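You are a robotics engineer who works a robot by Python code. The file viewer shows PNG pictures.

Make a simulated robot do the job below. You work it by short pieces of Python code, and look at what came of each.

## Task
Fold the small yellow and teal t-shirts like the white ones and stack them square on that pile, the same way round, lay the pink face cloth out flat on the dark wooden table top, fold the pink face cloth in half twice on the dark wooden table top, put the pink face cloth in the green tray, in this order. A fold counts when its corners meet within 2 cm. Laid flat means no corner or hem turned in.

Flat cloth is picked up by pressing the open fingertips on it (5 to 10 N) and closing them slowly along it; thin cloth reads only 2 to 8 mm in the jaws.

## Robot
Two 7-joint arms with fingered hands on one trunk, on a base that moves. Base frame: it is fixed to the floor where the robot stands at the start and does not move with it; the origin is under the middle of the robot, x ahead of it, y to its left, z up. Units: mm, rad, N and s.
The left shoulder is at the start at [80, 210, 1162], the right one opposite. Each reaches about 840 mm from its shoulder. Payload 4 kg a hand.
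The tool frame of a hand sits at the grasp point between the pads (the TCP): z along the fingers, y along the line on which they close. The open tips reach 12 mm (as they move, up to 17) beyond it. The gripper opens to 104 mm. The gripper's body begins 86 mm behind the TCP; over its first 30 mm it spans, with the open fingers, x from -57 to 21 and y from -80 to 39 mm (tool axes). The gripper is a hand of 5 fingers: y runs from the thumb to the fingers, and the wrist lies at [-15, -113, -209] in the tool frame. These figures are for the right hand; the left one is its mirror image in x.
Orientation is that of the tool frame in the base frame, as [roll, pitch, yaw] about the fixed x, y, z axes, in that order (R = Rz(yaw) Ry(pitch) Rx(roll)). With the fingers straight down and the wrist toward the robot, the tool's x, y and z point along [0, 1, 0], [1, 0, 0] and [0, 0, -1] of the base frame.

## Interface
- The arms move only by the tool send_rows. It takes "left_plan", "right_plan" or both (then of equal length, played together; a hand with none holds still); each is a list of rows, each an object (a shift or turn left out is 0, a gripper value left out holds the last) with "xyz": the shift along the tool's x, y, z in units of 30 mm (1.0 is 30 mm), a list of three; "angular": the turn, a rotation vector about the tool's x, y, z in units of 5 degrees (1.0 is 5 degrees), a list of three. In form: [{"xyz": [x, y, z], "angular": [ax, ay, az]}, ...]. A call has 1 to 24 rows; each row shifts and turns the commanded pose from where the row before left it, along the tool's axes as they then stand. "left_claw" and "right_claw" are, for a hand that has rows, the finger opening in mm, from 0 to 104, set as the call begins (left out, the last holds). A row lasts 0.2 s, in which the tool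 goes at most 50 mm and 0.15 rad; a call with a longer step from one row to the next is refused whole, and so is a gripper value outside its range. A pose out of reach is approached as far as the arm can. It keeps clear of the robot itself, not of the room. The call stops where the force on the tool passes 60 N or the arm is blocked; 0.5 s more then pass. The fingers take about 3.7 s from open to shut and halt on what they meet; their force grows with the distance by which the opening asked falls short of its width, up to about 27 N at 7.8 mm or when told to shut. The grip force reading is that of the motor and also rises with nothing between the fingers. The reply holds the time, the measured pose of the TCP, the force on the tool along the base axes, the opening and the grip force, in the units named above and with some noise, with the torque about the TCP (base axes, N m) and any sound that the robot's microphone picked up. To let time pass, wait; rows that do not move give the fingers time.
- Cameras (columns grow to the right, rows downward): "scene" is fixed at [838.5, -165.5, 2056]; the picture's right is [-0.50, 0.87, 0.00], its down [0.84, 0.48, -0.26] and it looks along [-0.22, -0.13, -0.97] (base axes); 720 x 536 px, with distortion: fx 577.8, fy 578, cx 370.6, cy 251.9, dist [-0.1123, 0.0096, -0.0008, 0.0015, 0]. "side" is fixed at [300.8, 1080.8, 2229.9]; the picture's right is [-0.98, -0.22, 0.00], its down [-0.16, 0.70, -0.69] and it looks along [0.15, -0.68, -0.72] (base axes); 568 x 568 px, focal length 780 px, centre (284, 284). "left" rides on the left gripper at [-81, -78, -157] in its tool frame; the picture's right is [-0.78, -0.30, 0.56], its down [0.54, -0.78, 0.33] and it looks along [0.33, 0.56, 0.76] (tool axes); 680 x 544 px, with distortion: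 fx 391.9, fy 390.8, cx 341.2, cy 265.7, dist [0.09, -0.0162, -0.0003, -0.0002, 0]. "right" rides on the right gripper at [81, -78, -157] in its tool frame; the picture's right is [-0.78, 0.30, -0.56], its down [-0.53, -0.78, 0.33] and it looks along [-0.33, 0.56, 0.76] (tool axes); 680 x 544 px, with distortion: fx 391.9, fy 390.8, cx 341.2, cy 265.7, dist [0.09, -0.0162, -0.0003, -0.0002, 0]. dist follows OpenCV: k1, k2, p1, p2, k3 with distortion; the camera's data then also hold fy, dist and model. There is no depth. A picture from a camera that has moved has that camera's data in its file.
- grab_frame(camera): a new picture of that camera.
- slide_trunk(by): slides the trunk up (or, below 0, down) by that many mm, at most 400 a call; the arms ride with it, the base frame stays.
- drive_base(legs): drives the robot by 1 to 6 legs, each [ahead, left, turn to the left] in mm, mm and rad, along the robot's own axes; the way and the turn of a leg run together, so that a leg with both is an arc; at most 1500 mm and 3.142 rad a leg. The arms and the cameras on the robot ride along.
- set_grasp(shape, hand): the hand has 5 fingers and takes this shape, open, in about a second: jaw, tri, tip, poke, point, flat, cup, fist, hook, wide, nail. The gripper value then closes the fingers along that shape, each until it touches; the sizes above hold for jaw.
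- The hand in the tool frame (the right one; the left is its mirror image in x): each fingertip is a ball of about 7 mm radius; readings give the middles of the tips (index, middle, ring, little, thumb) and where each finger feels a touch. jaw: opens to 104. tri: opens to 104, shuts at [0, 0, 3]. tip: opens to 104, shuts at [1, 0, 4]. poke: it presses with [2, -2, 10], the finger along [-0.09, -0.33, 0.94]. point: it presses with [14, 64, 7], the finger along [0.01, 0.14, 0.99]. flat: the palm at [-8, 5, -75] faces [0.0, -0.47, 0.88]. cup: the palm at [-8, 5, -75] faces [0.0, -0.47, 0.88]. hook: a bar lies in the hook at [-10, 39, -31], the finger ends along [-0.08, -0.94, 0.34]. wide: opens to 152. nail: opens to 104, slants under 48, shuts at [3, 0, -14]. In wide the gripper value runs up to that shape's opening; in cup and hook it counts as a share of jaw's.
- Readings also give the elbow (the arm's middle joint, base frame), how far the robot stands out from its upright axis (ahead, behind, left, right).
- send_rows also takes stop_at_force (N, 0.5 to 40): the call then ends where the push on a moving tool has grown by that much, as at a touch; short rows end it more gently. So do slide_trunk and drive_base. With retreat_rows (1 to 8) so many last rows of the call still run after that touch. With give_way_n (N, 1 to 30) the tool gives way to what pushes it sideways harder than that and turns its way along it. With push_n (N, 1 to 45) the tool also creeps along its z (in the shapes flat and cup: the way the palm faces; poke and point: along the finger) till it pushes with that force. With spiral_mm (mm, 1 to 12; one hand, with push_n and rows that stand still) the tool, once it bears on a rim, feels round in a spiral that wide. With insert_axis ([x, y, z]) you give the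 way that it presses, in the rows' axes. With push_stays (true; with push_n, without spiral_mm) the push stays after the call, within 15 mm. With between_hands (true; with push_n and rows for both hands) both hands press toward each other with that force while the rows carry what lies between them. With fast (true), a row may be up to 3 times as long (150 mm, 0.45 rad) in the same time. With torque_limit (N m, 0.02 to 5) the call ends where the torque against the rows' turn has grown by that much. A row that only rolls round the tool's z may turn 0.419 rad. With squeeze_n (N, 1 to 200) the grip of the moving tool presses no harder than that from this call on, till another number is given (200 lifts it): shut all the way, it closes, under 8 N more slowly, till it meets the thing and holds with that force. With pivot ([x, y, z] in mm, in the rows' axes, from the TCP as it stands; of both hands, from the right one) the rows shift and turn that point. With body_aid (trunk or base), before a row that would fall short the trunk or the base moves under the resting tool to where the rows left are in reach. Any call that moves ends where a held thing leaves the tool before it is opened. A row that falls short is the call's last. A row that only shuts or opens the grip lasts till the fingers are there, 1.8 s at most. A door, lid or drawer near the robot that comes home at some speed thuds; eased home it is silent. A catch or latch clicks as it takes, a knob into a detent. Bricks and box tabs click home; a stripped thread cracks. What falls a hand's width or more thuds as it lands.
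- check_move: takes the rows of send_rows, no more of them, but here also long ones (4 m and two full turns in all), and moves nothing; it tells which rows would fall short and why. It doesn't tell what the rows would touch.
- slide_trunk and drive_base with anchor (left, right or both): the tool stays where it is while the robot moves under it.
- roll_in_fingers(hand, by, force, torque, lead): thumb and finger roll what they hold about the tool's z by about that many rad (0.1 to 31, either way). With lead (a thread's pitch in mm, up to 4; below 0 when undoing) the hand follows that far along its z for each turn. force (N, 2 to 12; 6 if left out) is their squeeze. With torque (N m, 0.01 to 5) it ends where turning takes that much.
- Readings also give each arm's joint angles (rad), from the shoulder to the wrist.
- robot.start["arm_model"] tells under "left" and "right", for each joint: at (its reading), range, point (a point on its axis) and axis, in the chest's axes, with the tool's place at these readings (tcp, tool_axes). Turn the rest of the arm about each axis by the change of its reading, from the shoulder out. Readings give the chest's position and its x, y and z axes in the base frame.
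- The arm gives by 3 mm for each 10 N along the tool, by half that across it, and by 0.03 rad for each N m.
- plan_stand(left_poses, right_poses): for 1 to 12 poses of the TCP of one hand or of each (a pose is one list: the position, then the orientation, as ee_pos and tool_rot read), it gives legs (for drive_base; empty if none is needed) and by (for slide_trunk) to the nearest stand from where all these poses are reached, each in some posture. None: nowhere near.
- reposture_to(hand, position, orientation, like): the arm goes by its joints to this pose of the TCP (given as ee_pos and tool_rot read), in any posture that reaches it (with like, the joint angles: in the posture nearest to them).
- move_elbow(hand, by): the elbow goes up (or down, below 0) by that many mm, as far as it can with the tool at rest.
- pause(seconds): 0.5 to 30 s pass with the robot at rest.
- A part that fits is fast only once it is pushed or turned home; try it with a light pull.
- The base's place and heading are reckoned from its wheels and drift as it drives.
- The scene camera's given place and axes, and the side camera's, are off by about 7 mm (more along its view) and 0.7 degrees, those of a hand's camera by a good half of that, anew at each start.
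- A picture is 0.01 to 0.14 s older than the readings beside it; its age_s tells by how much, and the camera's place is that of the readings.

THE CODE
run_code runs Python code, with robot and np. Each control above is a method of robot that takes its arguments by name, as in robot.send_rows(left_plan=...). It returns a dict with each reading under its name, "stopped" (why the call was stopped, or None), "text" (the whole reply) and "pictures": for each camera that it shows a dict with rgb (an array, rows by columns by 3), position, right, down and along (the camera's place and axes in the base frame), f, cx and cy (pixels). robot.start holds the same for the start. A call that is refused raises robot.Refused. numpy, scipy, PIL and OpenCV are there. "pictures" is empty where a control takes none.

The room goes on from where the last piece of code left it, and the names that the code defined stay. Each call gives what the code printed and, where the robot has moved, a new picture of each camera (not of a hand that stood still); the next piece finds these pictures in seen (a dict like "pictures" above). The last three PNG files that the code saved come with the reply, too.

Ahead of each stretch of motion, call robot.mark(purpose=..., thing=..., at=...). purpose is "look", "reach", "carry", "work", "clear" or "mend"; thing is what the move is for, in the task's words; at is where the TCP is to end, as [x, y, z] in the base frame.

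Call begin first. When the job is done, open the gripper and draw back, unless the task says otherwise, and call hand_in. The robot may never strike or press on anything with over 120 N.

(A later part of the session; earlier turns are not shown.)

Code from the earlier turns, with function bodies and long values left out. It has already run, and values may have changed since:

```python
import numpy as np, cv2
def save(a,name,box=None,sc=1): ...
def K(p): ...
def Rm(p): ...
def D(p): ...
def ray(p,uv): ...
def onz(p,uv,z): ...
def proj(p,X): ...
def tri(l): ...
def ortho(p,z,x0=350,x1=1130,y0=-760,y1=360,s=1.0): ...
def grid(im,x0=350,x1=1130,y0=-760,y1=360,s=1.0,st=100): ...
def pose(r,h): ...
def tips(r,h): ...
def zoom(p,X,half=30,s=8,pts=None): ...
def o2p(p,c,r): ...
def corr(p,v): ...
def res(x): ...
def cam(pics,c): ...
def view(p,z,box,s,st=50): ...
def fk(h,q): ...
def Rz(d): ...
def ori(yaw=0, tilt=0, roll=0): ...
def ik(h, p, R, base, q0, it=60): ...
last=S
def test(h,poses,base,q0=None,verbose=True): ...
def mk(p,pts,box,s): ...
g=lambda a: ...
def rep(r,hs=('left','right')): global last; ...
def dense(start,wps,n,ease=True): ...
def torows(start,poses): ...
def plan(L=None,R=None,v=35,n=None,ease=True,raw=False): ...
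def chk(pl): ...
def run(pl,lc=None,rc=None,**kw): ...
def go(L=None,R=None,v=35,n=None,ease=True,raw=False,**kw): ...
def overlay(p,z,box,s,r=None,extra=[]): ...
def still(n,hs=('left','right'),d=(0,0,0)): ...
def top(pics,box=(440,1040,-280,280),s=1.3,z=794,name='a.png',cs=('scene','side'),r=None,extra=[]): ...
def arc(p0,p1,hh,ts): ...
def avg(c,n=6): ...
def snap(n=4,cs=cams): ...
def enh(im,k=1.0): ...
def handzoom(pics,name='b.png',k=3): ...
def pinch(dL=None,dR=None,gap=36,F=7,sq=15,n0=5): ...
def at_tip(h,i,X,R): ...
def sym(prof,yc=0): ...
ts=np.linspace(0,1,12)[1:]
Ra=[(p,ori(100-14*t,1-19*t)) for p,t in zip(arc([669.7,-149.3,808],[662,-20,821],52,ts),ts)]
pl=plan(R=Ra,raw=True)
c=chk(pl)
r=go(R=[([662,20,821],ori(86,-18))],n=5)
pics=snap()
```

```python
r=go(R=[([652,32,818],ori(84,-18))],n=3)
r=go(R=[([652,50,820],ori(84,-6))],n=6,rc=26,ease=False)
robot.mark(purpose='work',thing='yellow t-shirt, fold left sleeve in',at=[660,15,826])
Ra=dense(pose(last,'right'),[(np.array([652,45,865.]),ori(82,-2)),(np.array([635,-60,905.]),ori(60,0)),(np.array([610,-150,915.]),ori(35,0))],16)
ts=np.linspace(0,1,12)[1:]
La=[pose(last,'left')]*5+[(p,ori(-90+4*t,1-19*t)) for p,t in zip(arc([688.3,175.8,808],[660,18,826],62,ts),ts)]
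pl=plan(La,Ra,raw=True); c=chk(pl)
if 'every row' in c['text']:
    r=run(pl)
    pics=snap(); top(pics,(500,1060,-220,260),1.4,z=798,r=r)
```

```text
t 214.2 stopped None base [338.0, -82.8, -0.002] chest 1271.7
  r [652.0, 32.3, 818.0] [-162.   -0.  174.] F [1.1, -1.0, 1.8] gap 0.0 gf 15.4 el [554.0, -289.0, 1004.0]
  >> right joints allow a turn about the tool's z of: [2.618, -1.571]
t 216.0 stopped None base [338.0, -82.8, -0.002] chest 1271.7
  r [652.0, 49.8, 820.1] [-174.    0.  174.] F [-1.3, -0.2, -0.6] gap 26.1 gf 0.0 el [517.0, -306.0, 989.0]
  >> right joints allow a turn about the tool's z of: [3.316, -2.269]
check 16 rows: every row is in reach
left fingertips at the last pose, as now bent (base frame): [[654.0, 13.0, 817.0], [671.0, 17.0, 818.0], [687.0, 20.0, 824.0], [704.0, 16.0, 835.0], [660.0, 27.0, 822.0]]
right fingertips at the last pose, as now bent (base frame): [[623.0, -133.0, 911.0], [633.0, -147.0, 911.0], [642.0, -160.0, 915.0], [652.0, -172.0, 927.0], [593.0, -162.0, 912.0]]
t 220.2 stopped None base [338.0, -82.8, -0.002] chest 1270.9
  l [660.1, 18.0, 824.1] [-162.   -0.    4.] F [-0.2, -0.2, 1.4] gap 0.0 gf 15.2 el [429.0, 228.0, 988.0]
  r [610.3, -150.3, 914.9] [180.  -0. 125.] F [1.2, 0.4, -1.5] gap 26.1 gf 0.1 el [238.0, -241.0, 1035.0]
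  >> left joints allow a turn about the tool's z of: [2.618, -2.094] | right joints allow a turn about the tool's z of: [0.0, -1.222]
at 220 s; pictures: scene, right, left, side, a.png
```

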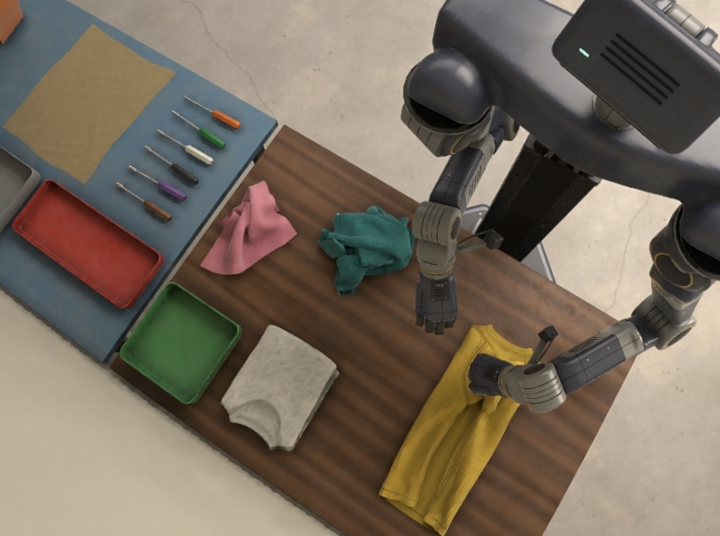

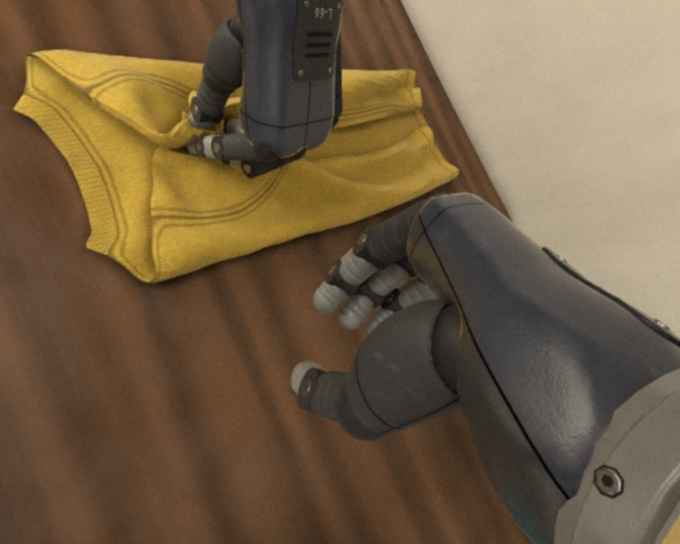

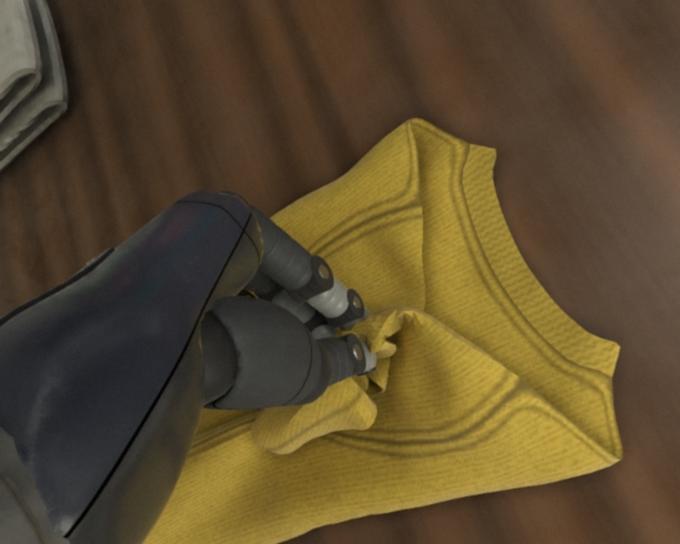

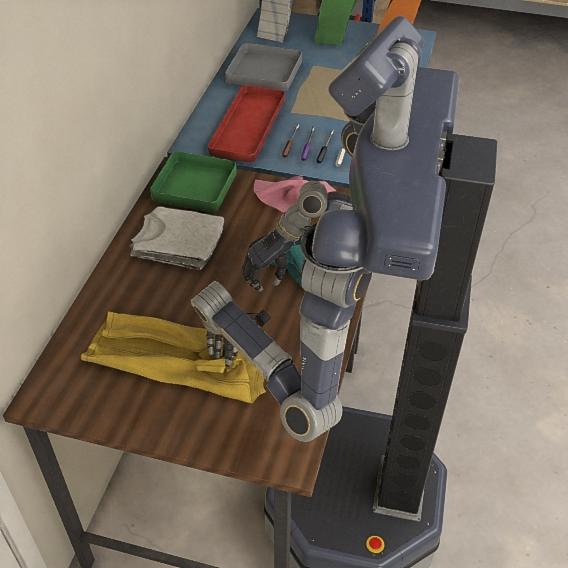

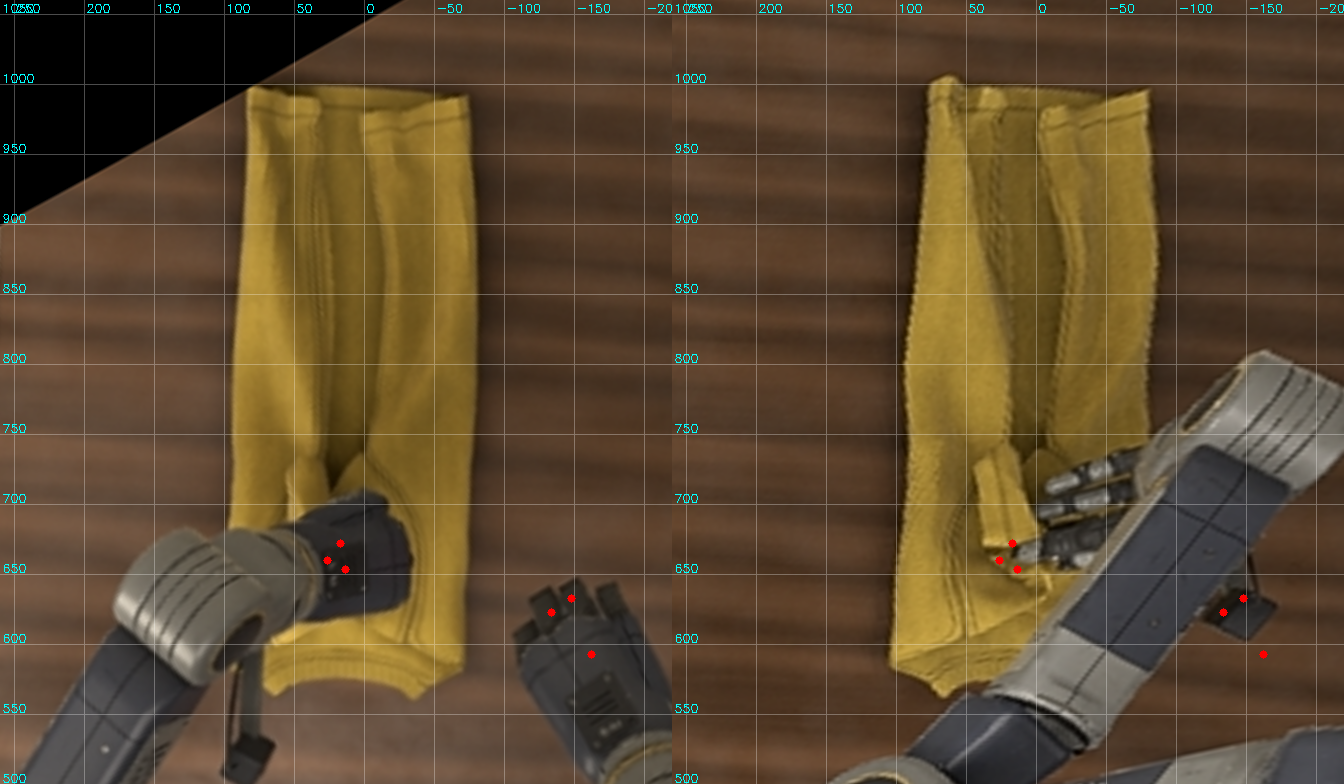

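```python
robot.mark(purpose='clear',thing='yellow t-shirt, left sleeve',at=[668,-10,826])
r=go(L=[([668,14,821],ori(-86,-14))],n=2)
r=go(L=[([668,-4,823],ori(-86,-4)),([668,-22,826],ori(-86,4))],n=8,lc=28,ease=False)
robot.mark(purpose='reach',thing='yellow t-shirt, both shoulders',at=[608,88,835])
Lw=[([665,-15,870],ori(-80,2)),([625,70,885],ori(-40,0)),([607,88,845],ori(-25,1))]
Rw=[([608,-120,905],ori(30,0)),([606,-70,880],ori(25,0)),([606,-56,845],ori(25,1))]
pl=plan(Lw,Rw,v=30); c=chk(pl)
if 'every row' in c['text']:
    r=run(pl,lc=33,rc=33)
    pics=snap(); top(pics,(520,1040,-140,160),1.7,z=800,r=r,cs=('scene','left','right'))
```

```text
t 221.1 stopped None base [338.0, -82.8, -0.002] chest 1270.9
  l [668.6, 14.2, 821.2] [-166.   -0.    4.] F [-0.7, 0.1, 0.5] gap 0.0 gf 14.8 el [428.0, 227.0, 988.0]
  >> left joints allow a turn about the tool's z of: [2.618, -2.094]
t 223.2 stopped None base [338.0, -82.8, -0.002] chest 1270.9
  l [667.8, -21.6, 825.6] [176.   0.   4.] F [-0.3, 0.5, -0.5] gap 29.7 gf 0.0 el [400.0, 227.0, 988.0]
  >> left joints allow a turn about the tool's z of: [2.967, -0.873]
check 10 rows: left hand would fall short: row 9, 10 (row 9: joint 1, 3 at its end (1 is at the shoulder); short by 7.0 mm and 0.035 rad; another posture of the arm reaches the last pose; with body_aid the robot looks for a place from which the rows are in reach)
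left fingertips at the last pose, as now bent (base frame): [[624.0, 73.0, 841.0], [631.0, 89.0, 841.0], [638.0, 103.0, 845.0], [647.0, 116.0, 857.0], [587.0, 97.0, 842.0]]
right fingertips at the last pose, as now bent (base frame): [[622.0, -42.0, 841.0], [629.0, -57.0, 841.0], [636.0, -72.0, 845.0], [644.0, -85.0, 857.0], [587.0, -65.0, 841.0]]
at 223 s; pictures: scene, left, side
```

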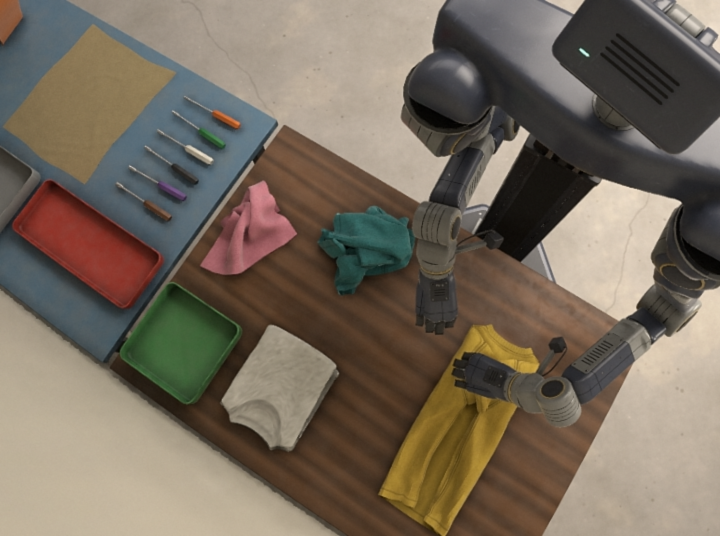

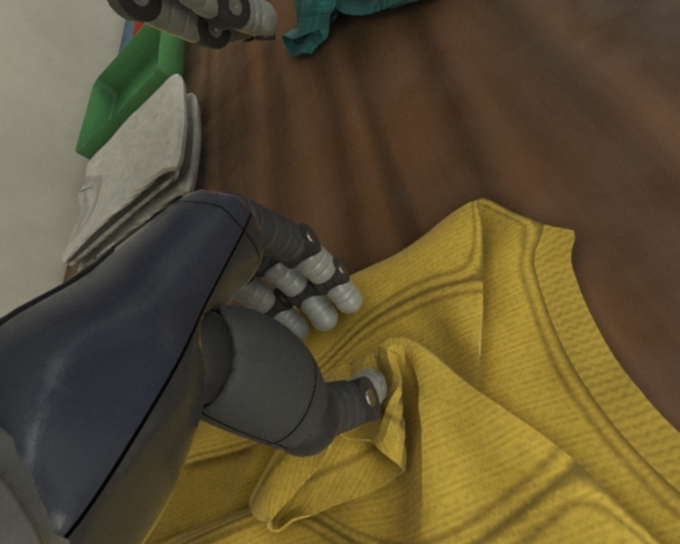

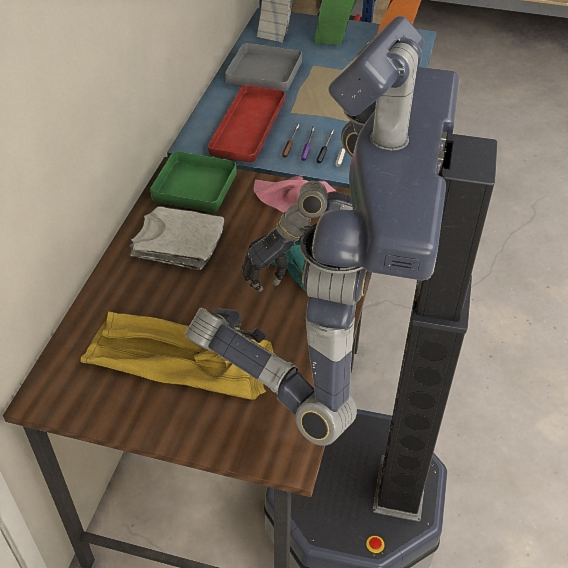

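```python
for yw in(35,42,50):
    a=np.radians(yw); d=np.array([np.cos(a),-np.sin(a)])
    pL=np.array([582,94])+d*(23-9); pR=np.array([579,-62])+d*[1,-1]*(23-9)
    Lw=[([665,-15,870],ori(-80,2)),([622,65,885],ori(-55,0)),([*pL,840],ori(-yw,1))]
    Rw=[([603,-120,905],ori(35,0)),([596,-70,880],ori(yw,0)),([*pR,840],ori(yw,1))]
    pl=plan(Lw,Rw,v=30); c=robot.check_move(**pl); print(yw,pL,pR,c['text'][:200])
    if 'every row' in c['text']:
        r=run(pl,lc=31,rc=31); YW=yw
        pics=snap(); top(pics,(520,720,-120,140),2.2,z=800,r=r,cs=('scene','left','right')); break
```

```text
35 [593.46812862  85.96992989] [590.46812862 -53.96992989] left hand would fall short: row 10, 11 (row 10: joint 1, 3 at its end (1 is at the shoulder); short by 8.0 mm and 0.035 rad; another posture of the arm reaches the last pose; with body_aid the robot l
42 [592.40402756  84.63217151] [589.40402756 -52.63217151] left hand would fall short: row 9 (row 9: joint 1, 3 at its end (1 is at the shoulder); short by 10.0 mm and 0.035 rad; another posture of the arm reaches the last pose; with body_aid the robot looks 
50 [590.99902654  83.2753778 ] [587.99902654 -51.2753778 ] every row is in reach
left fingertips at the last pose, as now bent (base frame): [[600.0, 62.0, 837.0], [613.0, 74.0, 836.0], [626.0, 83.0, 840.0], [639.0, 92.0, 852.0], [577.0, 100.0, 837.0]]
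right 
t 226.2 stopped None base [338.0, -82.8, -0.002] chest 1271.7
  l [591.0, 83.1, 840.6] [179.  -0.  40.] F [-0.1, 0.1, 0.6] gap 31.8 gf 0.1 el [325.0, 383.0, 1143.0]
  r [587.8, -51.4, 839.3] [179.   0. 140.] F [0.6, 0.3, 1.3] gap 30.0 gf 0.2 el [244.0, -260.0, 1028.0]
  >> left joints allow a turn about the tool's z of: [0.349, 0.0] | right joints allow a turn about the tool's z of: [0.175, -4.189]
at 226 s; pictures: scene, right, left, side, a.png
```

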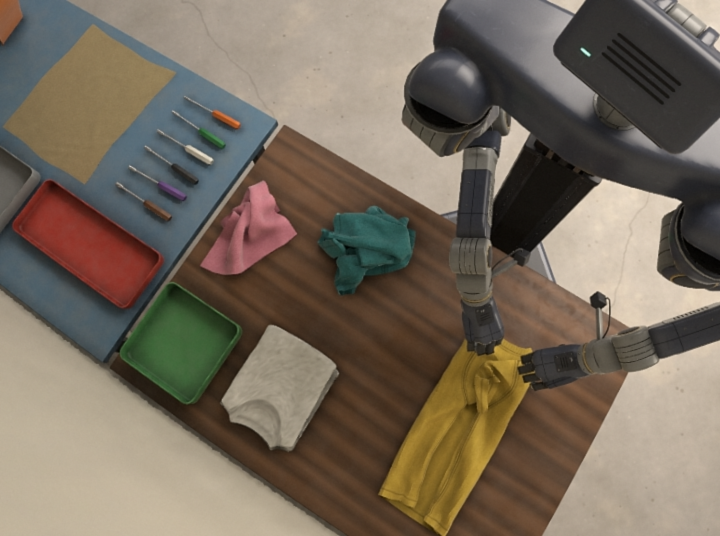

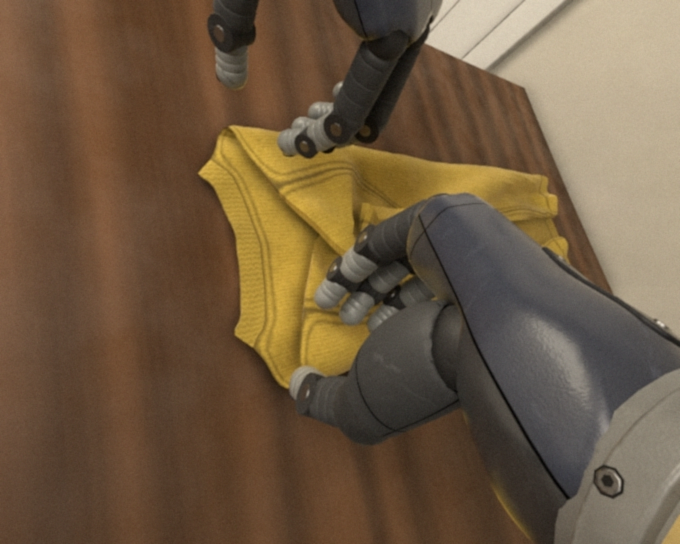

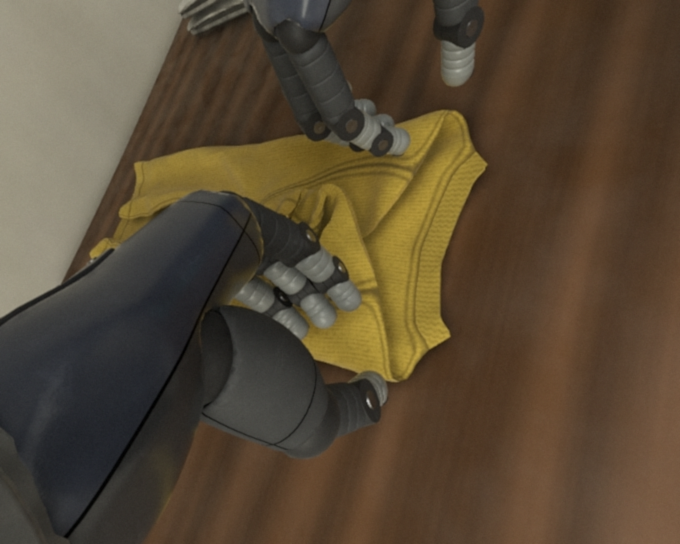

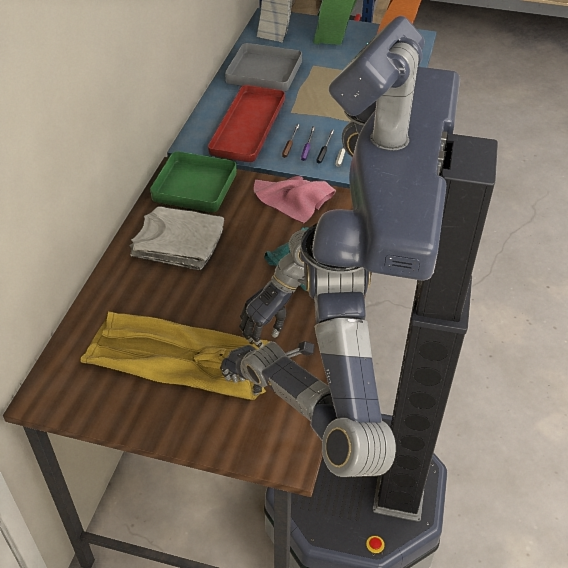

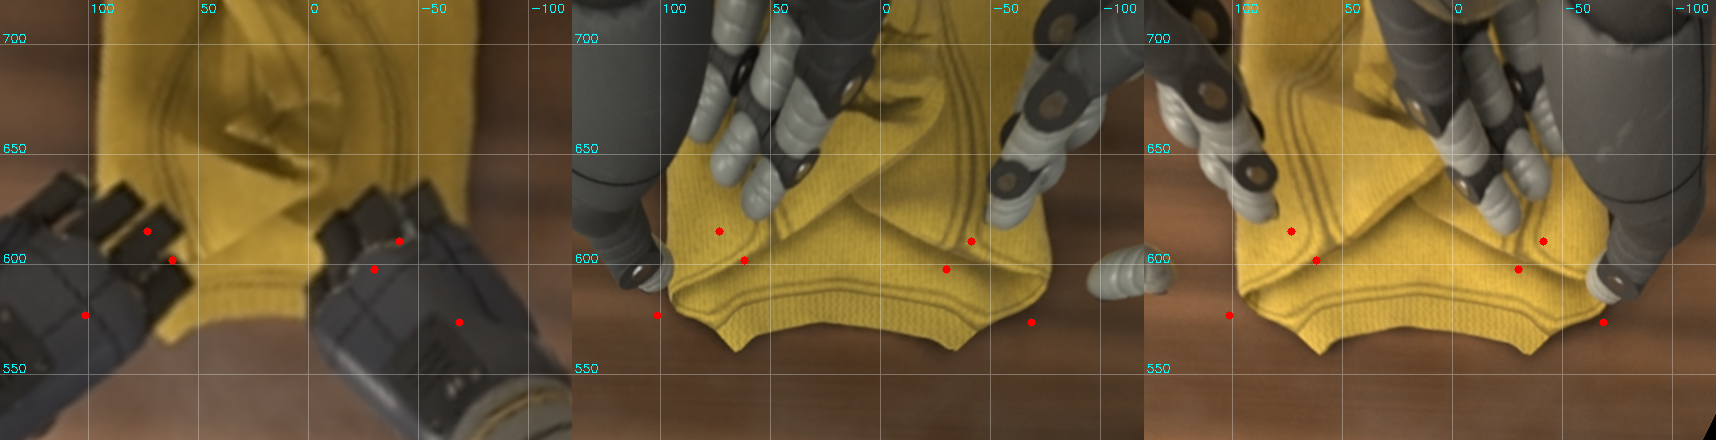

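```python
go(L=[([594,84,811],ori(-50,1))],R=[([594,-59,811],ori(50,1))],n=4)
r=pinch(11,11,gap=31,F=6,sq=18,n0=6)
pics=snap(); handzoom(pics); top(pics,(520,1040,-140,160),1.7,z=800,r=r)
```

```text
t 227.2 stopped None base [338.0, -82.8, -0.002] chest 1271.9
  l [593.7, 83.7, 826.2] [179.   1.  40.] F [-0.2, 0.3, 0.8] gap 31.8 gf 0.0 el [328.0, 380.0, 1135.0]
  r [593.1, -56.9, 817.0] [179.   0. 140.] F [0.2, 0.5, 1.5] gap 30.0 gf 0.0 el [247.0, -263.0, 1026.0]
  >> left hand out of reach, approached as far as the arm can: row 3 (row 3: joint 1, 3 at its end (1 is at the shoulder); short by 9.0 mm and 0.0 rad) | left joints allow a turn about the tool's z of: [0.349, 0.0] | right joints allow a turn about the tool's z of: [0.175, -4.189]
t 228.7 stopped None base [338.0, -82.8, -0.002] chest 1271.9
  l [595.6, 83.1, 819.7] [179.   1.  40.] F [-1.1, 1.0, 0.0] gap 31.8 gf 0.1 el [330.0, 378.9, 1131.0]
  r [593.4, -57.0, 806.1] [179.   0. 140.] F [0.0, 1.8, -0.1] gap 30.0 gf 0.2 el [248.0, -264.0, 1025.0]
  >> left_mean force: [-0.68, 0.08, -0.01] | left hand out of reach, approached as far as the arm can: row 5 (row 5: joint 1, 3 at its end (1 is at the shoulder); short by 0.0 mm and 0.0 rad) | right_mean force: [0.36, 0.8, -0.06] | left joints allow a turn about the tool's z of: [0.349, 0.0] | right joints allow a turn about the tool's z of: [0.175, -4.189]
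t 231.1 stopped None base [338.0, -82.8, -0.002] chest 1271.7
  l [601.8, 75.6, 811.9] [179.   1.  40.] F [-0.2, -0.9, 0.6] gap 0.0 gf 17.7 el [333.0, 370.0, 1116.0]
  r [600.2, -48.7, 804.3] [179.   0. 140.] F [-1.2, -0.4, 5.3] gap 0.0 gf 18.3 el [257.0, -263.0, 1019.0]
  >> left_mean force: [-0.78, 0.18, 0.36] | right_mean force: [-1.78, 0.85, 5.69] | left joints allow a turn about the tool's z of: [0.349, 0.0] | right joints allow a turn about the tool's z of: [0.175, -4.014]
left tips y [5.5, -0.3, 0.3, 1.5, -1.4]
right tips y [-0.9, 5.2, -0.1, 2.3, -7.0]
at 231 s; pictures: scene, right, left, side, b.png, a.png
```

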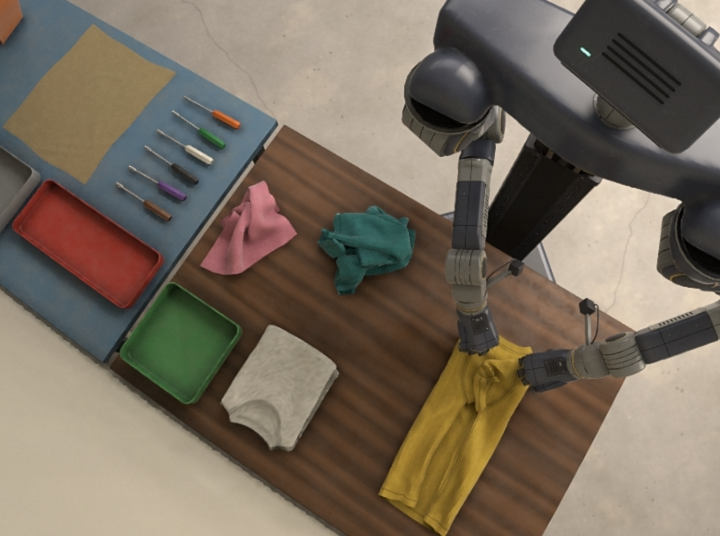

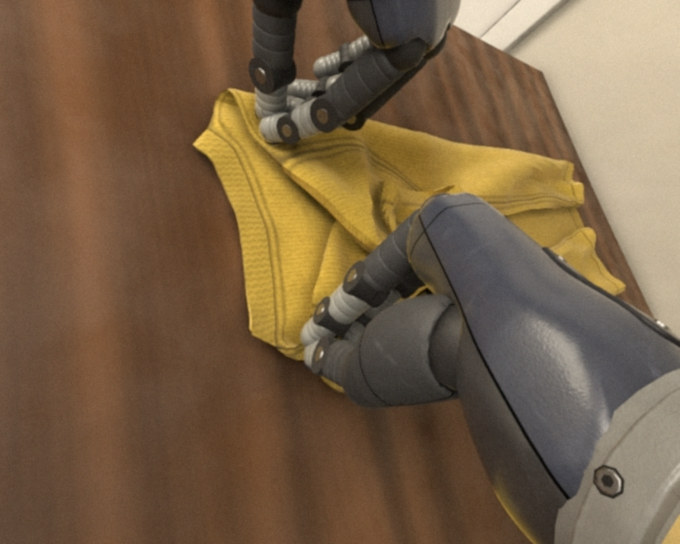

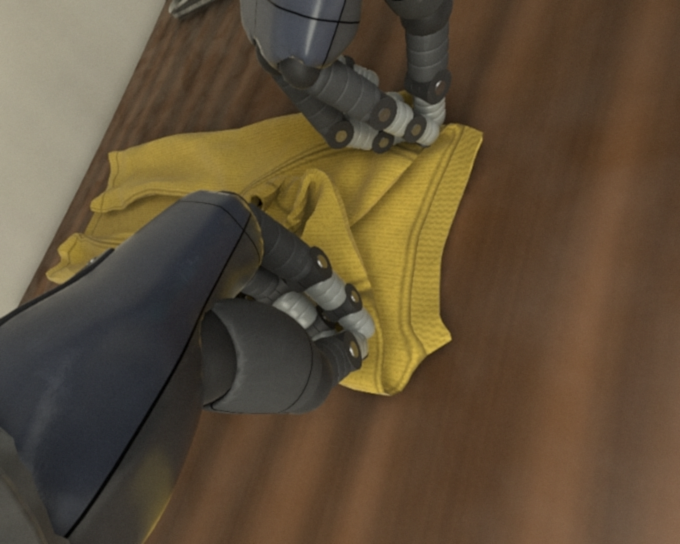

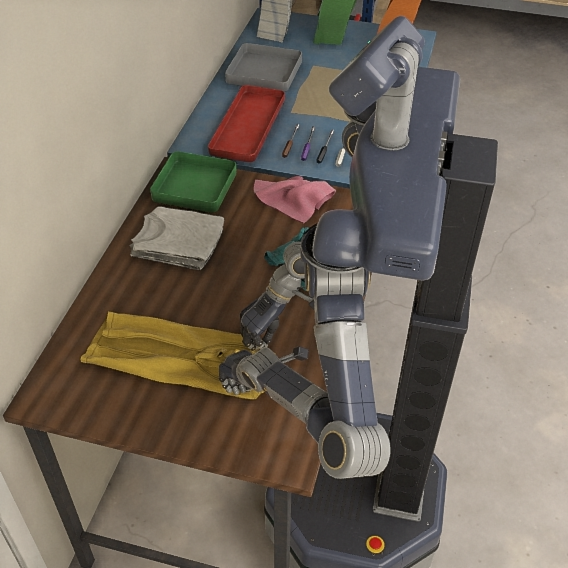

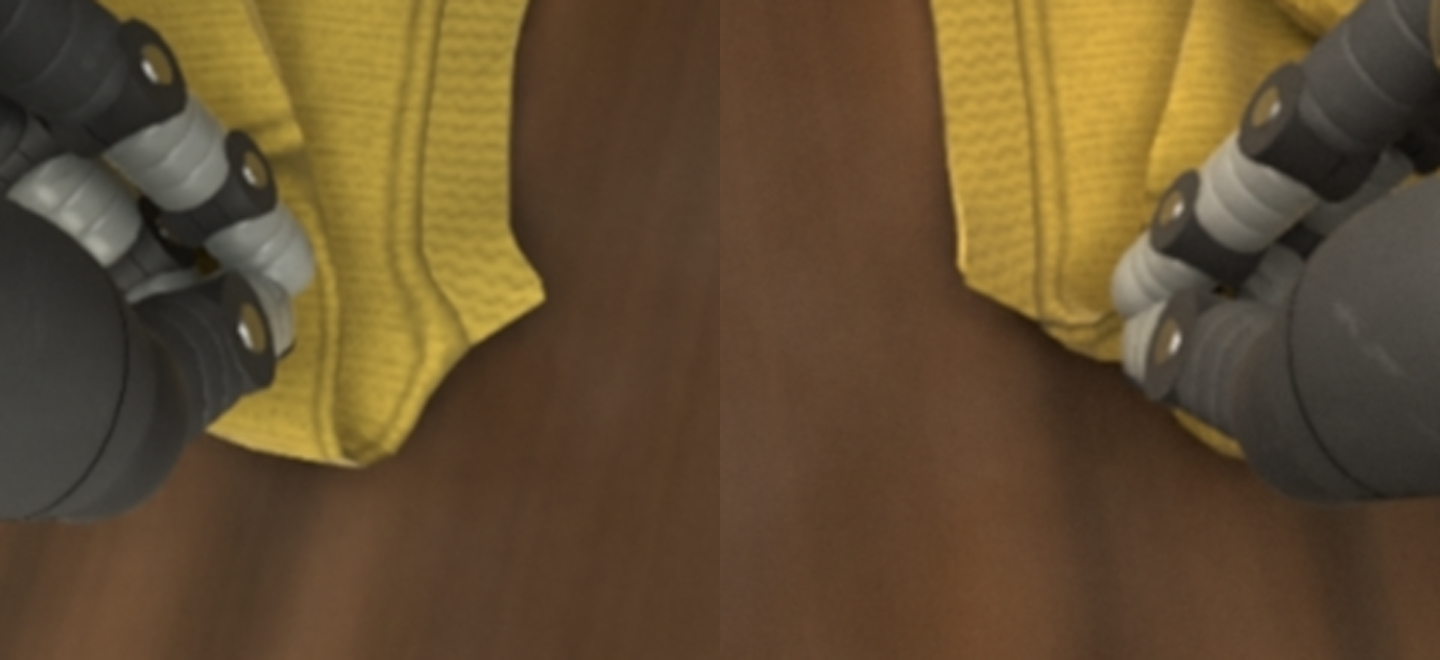

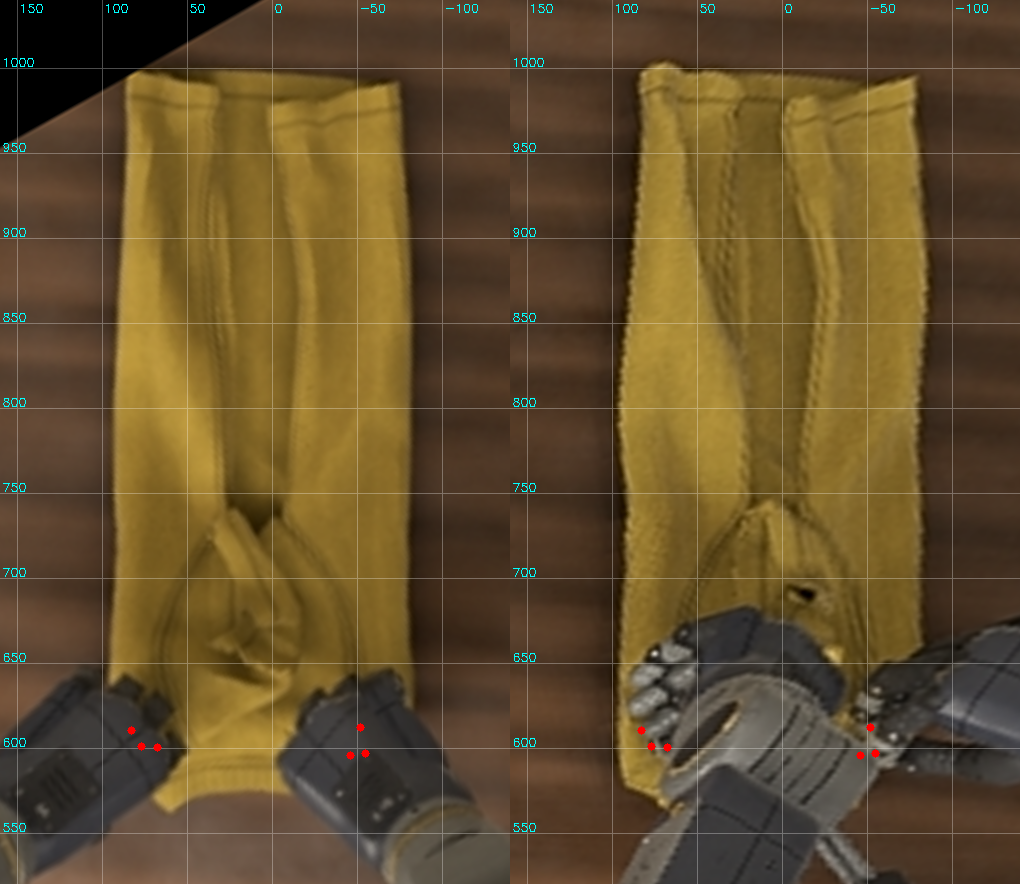

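```python
robot.mark(purpose='mend',thing='yellow t-shirt, left shoulder, pinch again',at=[605,83,806])
def safe(pl,**kw):
    n=len(list(pl.values())[0]); c=robot.check_move(**{k:v[:24] for k,v in pl.items()})
    if 'every row' not in c['text']: raise RuntimeError(c['text'][:500])
    r=run(pl,**kw)
    if r['stopped'] or 'out of reach' in r['text']: raise RuntimeError('stopped/out of reach')
    return r
def go(L=None,R=None,v=35,n=None,ease=True,raw=False,**kw): return safe(plan(L,R,v,n,ease,raw),**kw)
c=robot.check_move(**plan(L=[([603,78,830],ori(-58,1)),([604,82,825],ori(-70,1)),([604,82,798],ori(-70,1))],n=8)); print(c['text'][:200])
r=go(L=[([603,78,830],ori(-58,1)),([604,82,826],ori(-70,1))],R=[([603,-48,826],None)],n=7,lc=31)
print(last['right_fingertips'],last['left_joint angles'])
pics=snap(); handzoom(pics); top(pics,(520,720,-120,140),2.2,z=800,r=r,cs=('scene','left','right'))
```

```text
every row is in reach
left fingertips at the last pose, as now bent (base frame): [[599.0, 75.0, 794.0], [615.0, 86.0, 795.0], [631.0, 91.0, 798.0], [645.0, 95.0, 810.0], [604.0, 83.0, 797.0]]
t 233.1 stopped None base [338.0, -82.8, -0.002] chest 1271.2
  l [604.9, 82.0, 827.0] [179.  -0.  20.] F [-1.3, -0.6, -0.6] gap 30.9 gf 0.0 el [462.0, 416.0, 1204.0]
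  r [603.1, -47.9, 823.1] [179.   0. 140.] F [-0.5, 0.1, -0.7] gap 0.0 gf 18.2 el [261.0, -263.0, 1016.0]
  >> left joints allow a turn about the tool's z of: [0.0, -0.349] | right joints allow a turn about the tool's z of: [0.175, -4.014]
[[5.1, -0.9, 3.0], [-11.2, 5.2, 3.9], [-27.3, -0.1, -0.1], [-41.5, 2.3, -11.9], [-2.1, -7.2, 3.0]] [1.363, 1.29, -2.51, 1.981, 1.194, -0.295, -0.541]
at 233 s; pictures: scene, right, left, side, b.png, a.png
```

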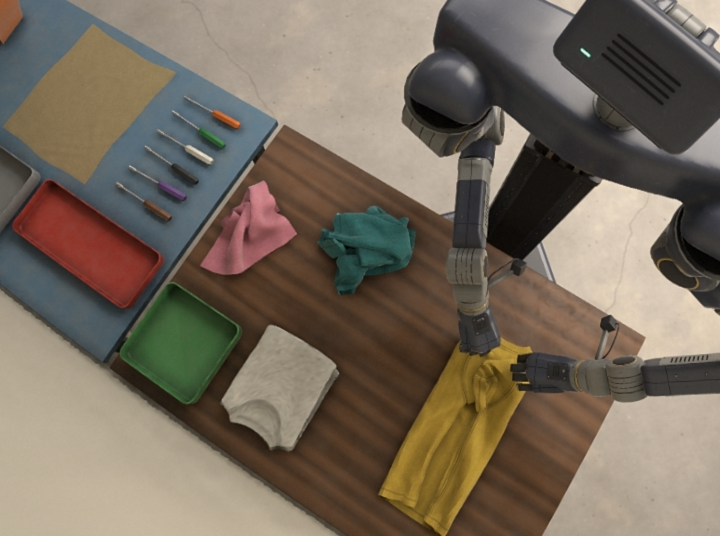

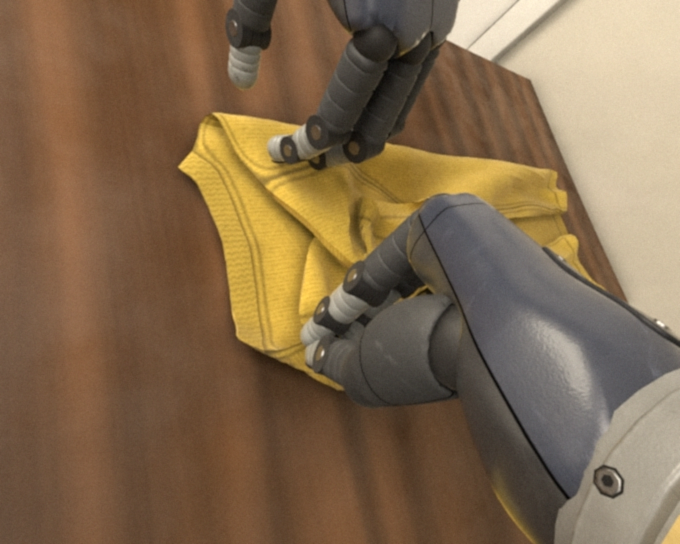

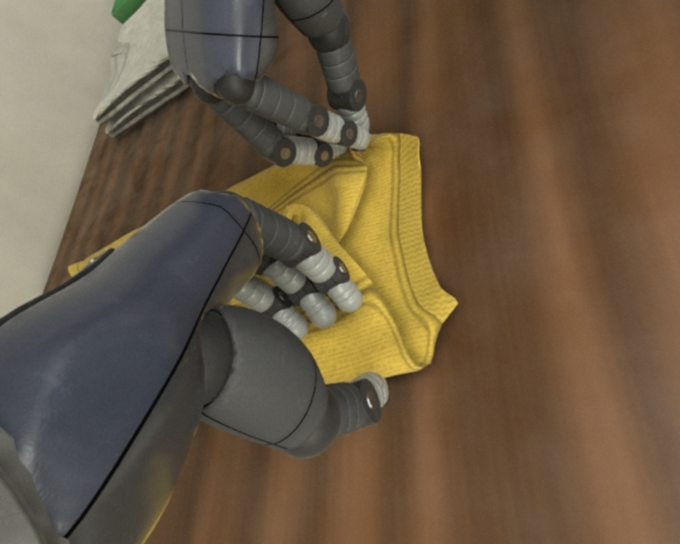

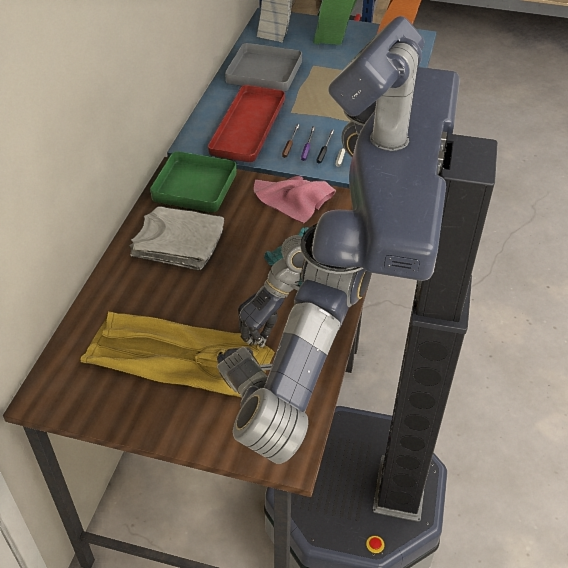

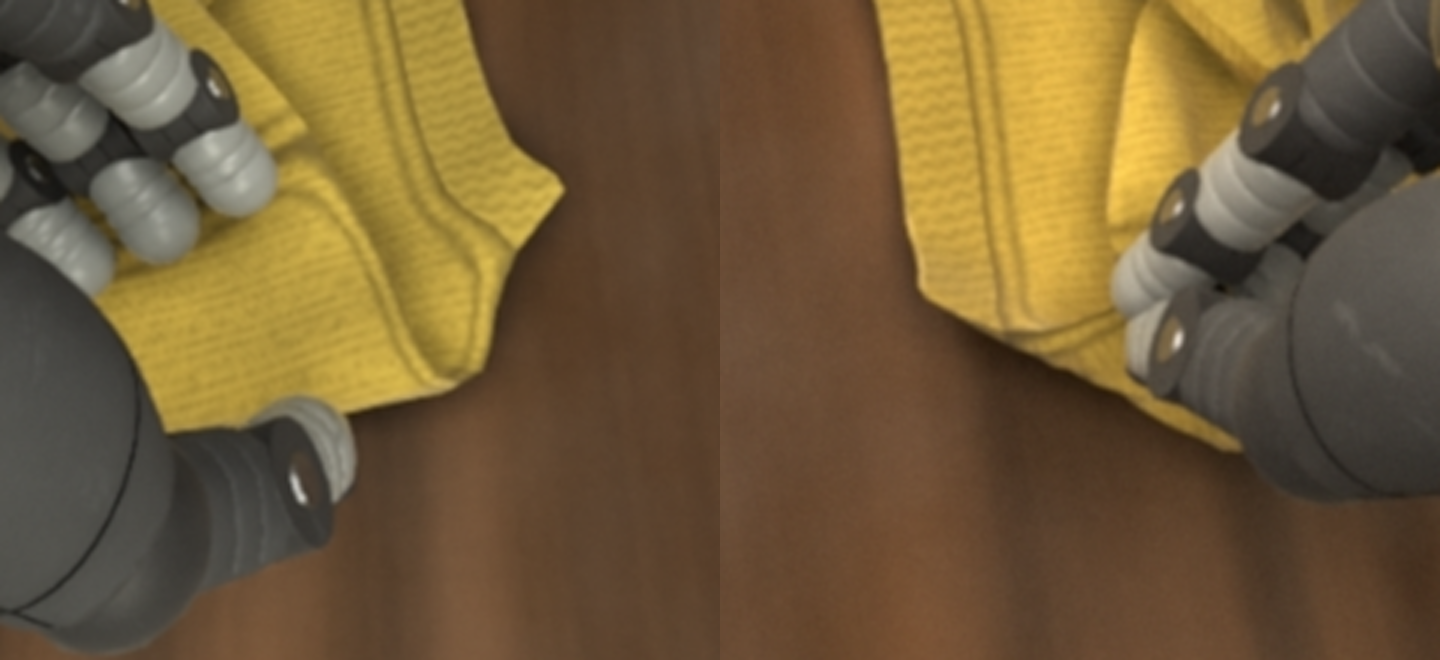

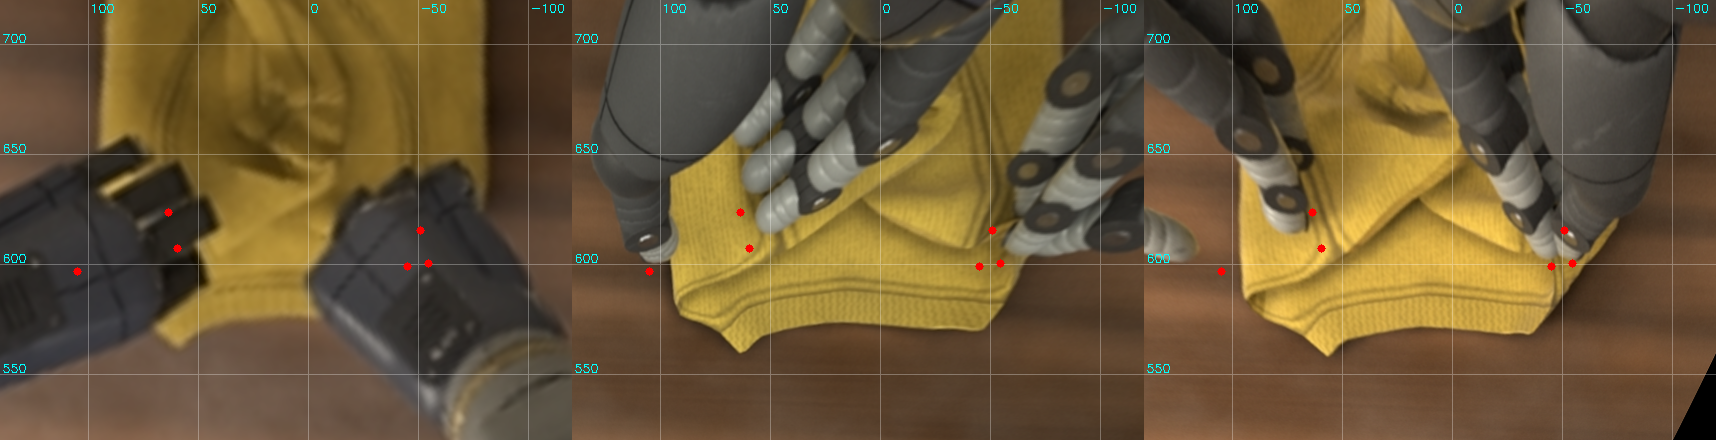

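```python
def pinch(dL=None,dR=None,gap=36,F=7,sq=15,n0=5):
    hs=[h for h,d in(('left',dL),('right',dR)) if d is not None]
    r=run(still(n0,hs),push_n=F)
    if 'out of reach' in r['text']: raise RuntimeError('reach')
    k=max(2,int(round(gap/5.6)))
    pl={h+'_plan':[{'xyz':[0,d/k/30,0]}]*k+[{'xyz':[0,0,0]}]*3 for h,d in(('left',dL),('right',dR)) if d is not None}
    r=run(pl,lc=0 if dL is not None else None,rc=0 if dR is not None else None,push_n=F,squeeze_n=sq)
    for h in hs: print(h,'tips y',[t[1] for t in r[h+'_fingertips']])
    return r
go(L=[([603,81,809],ori(-70,1))],n=3)
r=pinch(dL=8,gap=31,F=6,sq=18,n0=5)
pics=snap(); handzoom(pics)
```

```text
t 234.2 stopped None base [338.0, -82.8, -0.002] chest 1271.2
  l [603.3, 80.8, 808.5] [179.   0.  20.] F [-0.8, -0.1, 0.3] gap 30.9 gf 0.1 el [463.0, 412.0, 1191.0]
  >> left joints allow a turn about the tool's z of: [0.0, -0.349]
t 235.7 stopped None base [338.0, -82.8, -0.002] chest 1271.3
  l [603.1, 79.9, 804.5] [179.  -0.  20.] F [-0.4, 1.2, 4.7] gap 29.4 gf 0.1 el [464.0, 411.0, 1188.0]
  >> left_mean force: [-0.54, 0.71, 3.32] | right_mean force: [0.75, -0.18, -0.96] | left joints allow a turn about the tool's z of: [0.0, -0.349]
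t 237.8 stopped None base [338.0, -82.7, -0.002] chest 1271.2
  l [605.4, 72.7, 804.4] [179.  -0.  20.] F [-1.3, -0.4, 4.8] gap 0.0 gf 17.6 el [461.0, 409.0, 1178.0]
  >> left_mean force: [-0.51, -0.58, 5.89] | right_mean force: [0.13, 0.54, -0.53] | left joints allow a turn about the tool's z of: [0.0, -0.349]
left tips y [3.2, 2.8, 0.2, 0.7, -12.1]
at 238 s; pictures: scene, left, side, b.png
```

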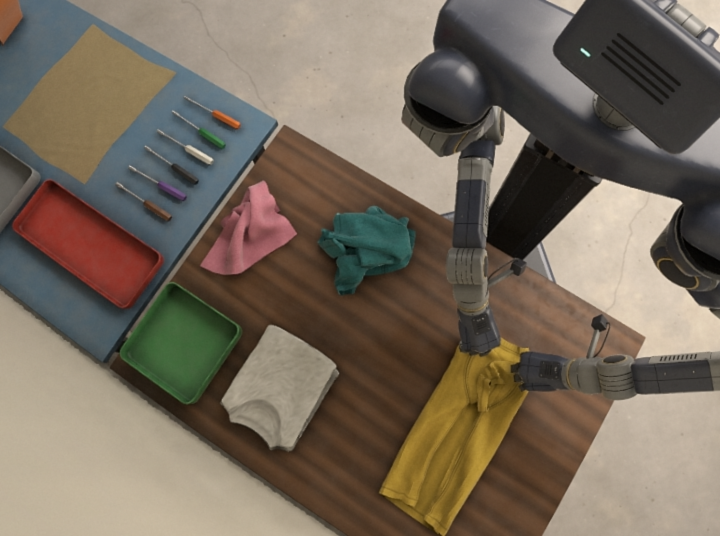

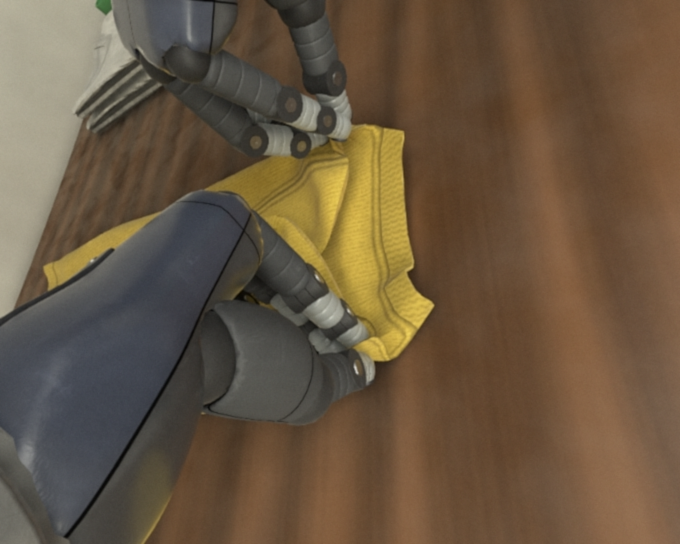

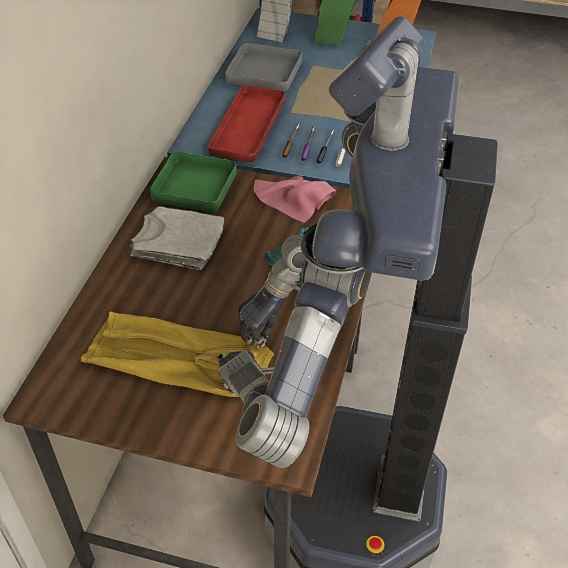

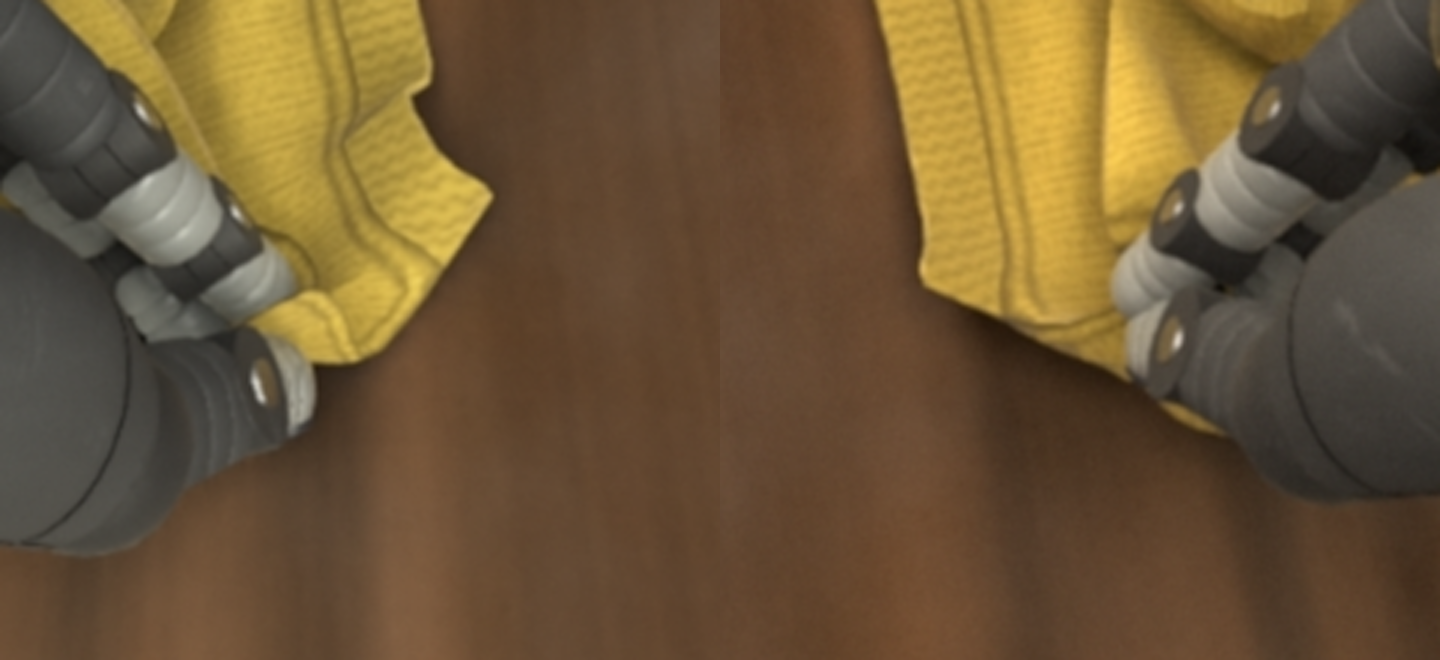

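```python
pics=snap(3)
top(pics,box=(400,1100,-300,280),s=1.3,z=797)
rep(last)
```

```text
t 237.8 stopped None base [338.0, -82.7, -0.002] chest 1271.2
  l [605.4, 72.7, 804.4] [179.  -0.  20.] F [-1.3, -0.4, 4.8] gap 0.0 gf 17.6 el [461.0, 409.0, 1178.0]
  r [602.8, -48.0, 823.1] [179.   0. 140.] F [0.0, 0.8, -0.9] gap 0.0 gf 17.8 el [261.0, -263.0, 1016.0]
  >> left_mean force: [-0.51, -0.58, 5.89] | right_mean force: [0.13, 0.54, -0.53] | left joints allow a turn about the tool's z of: [0.0, -0.349]
at 238 s; pictures: a.png
```

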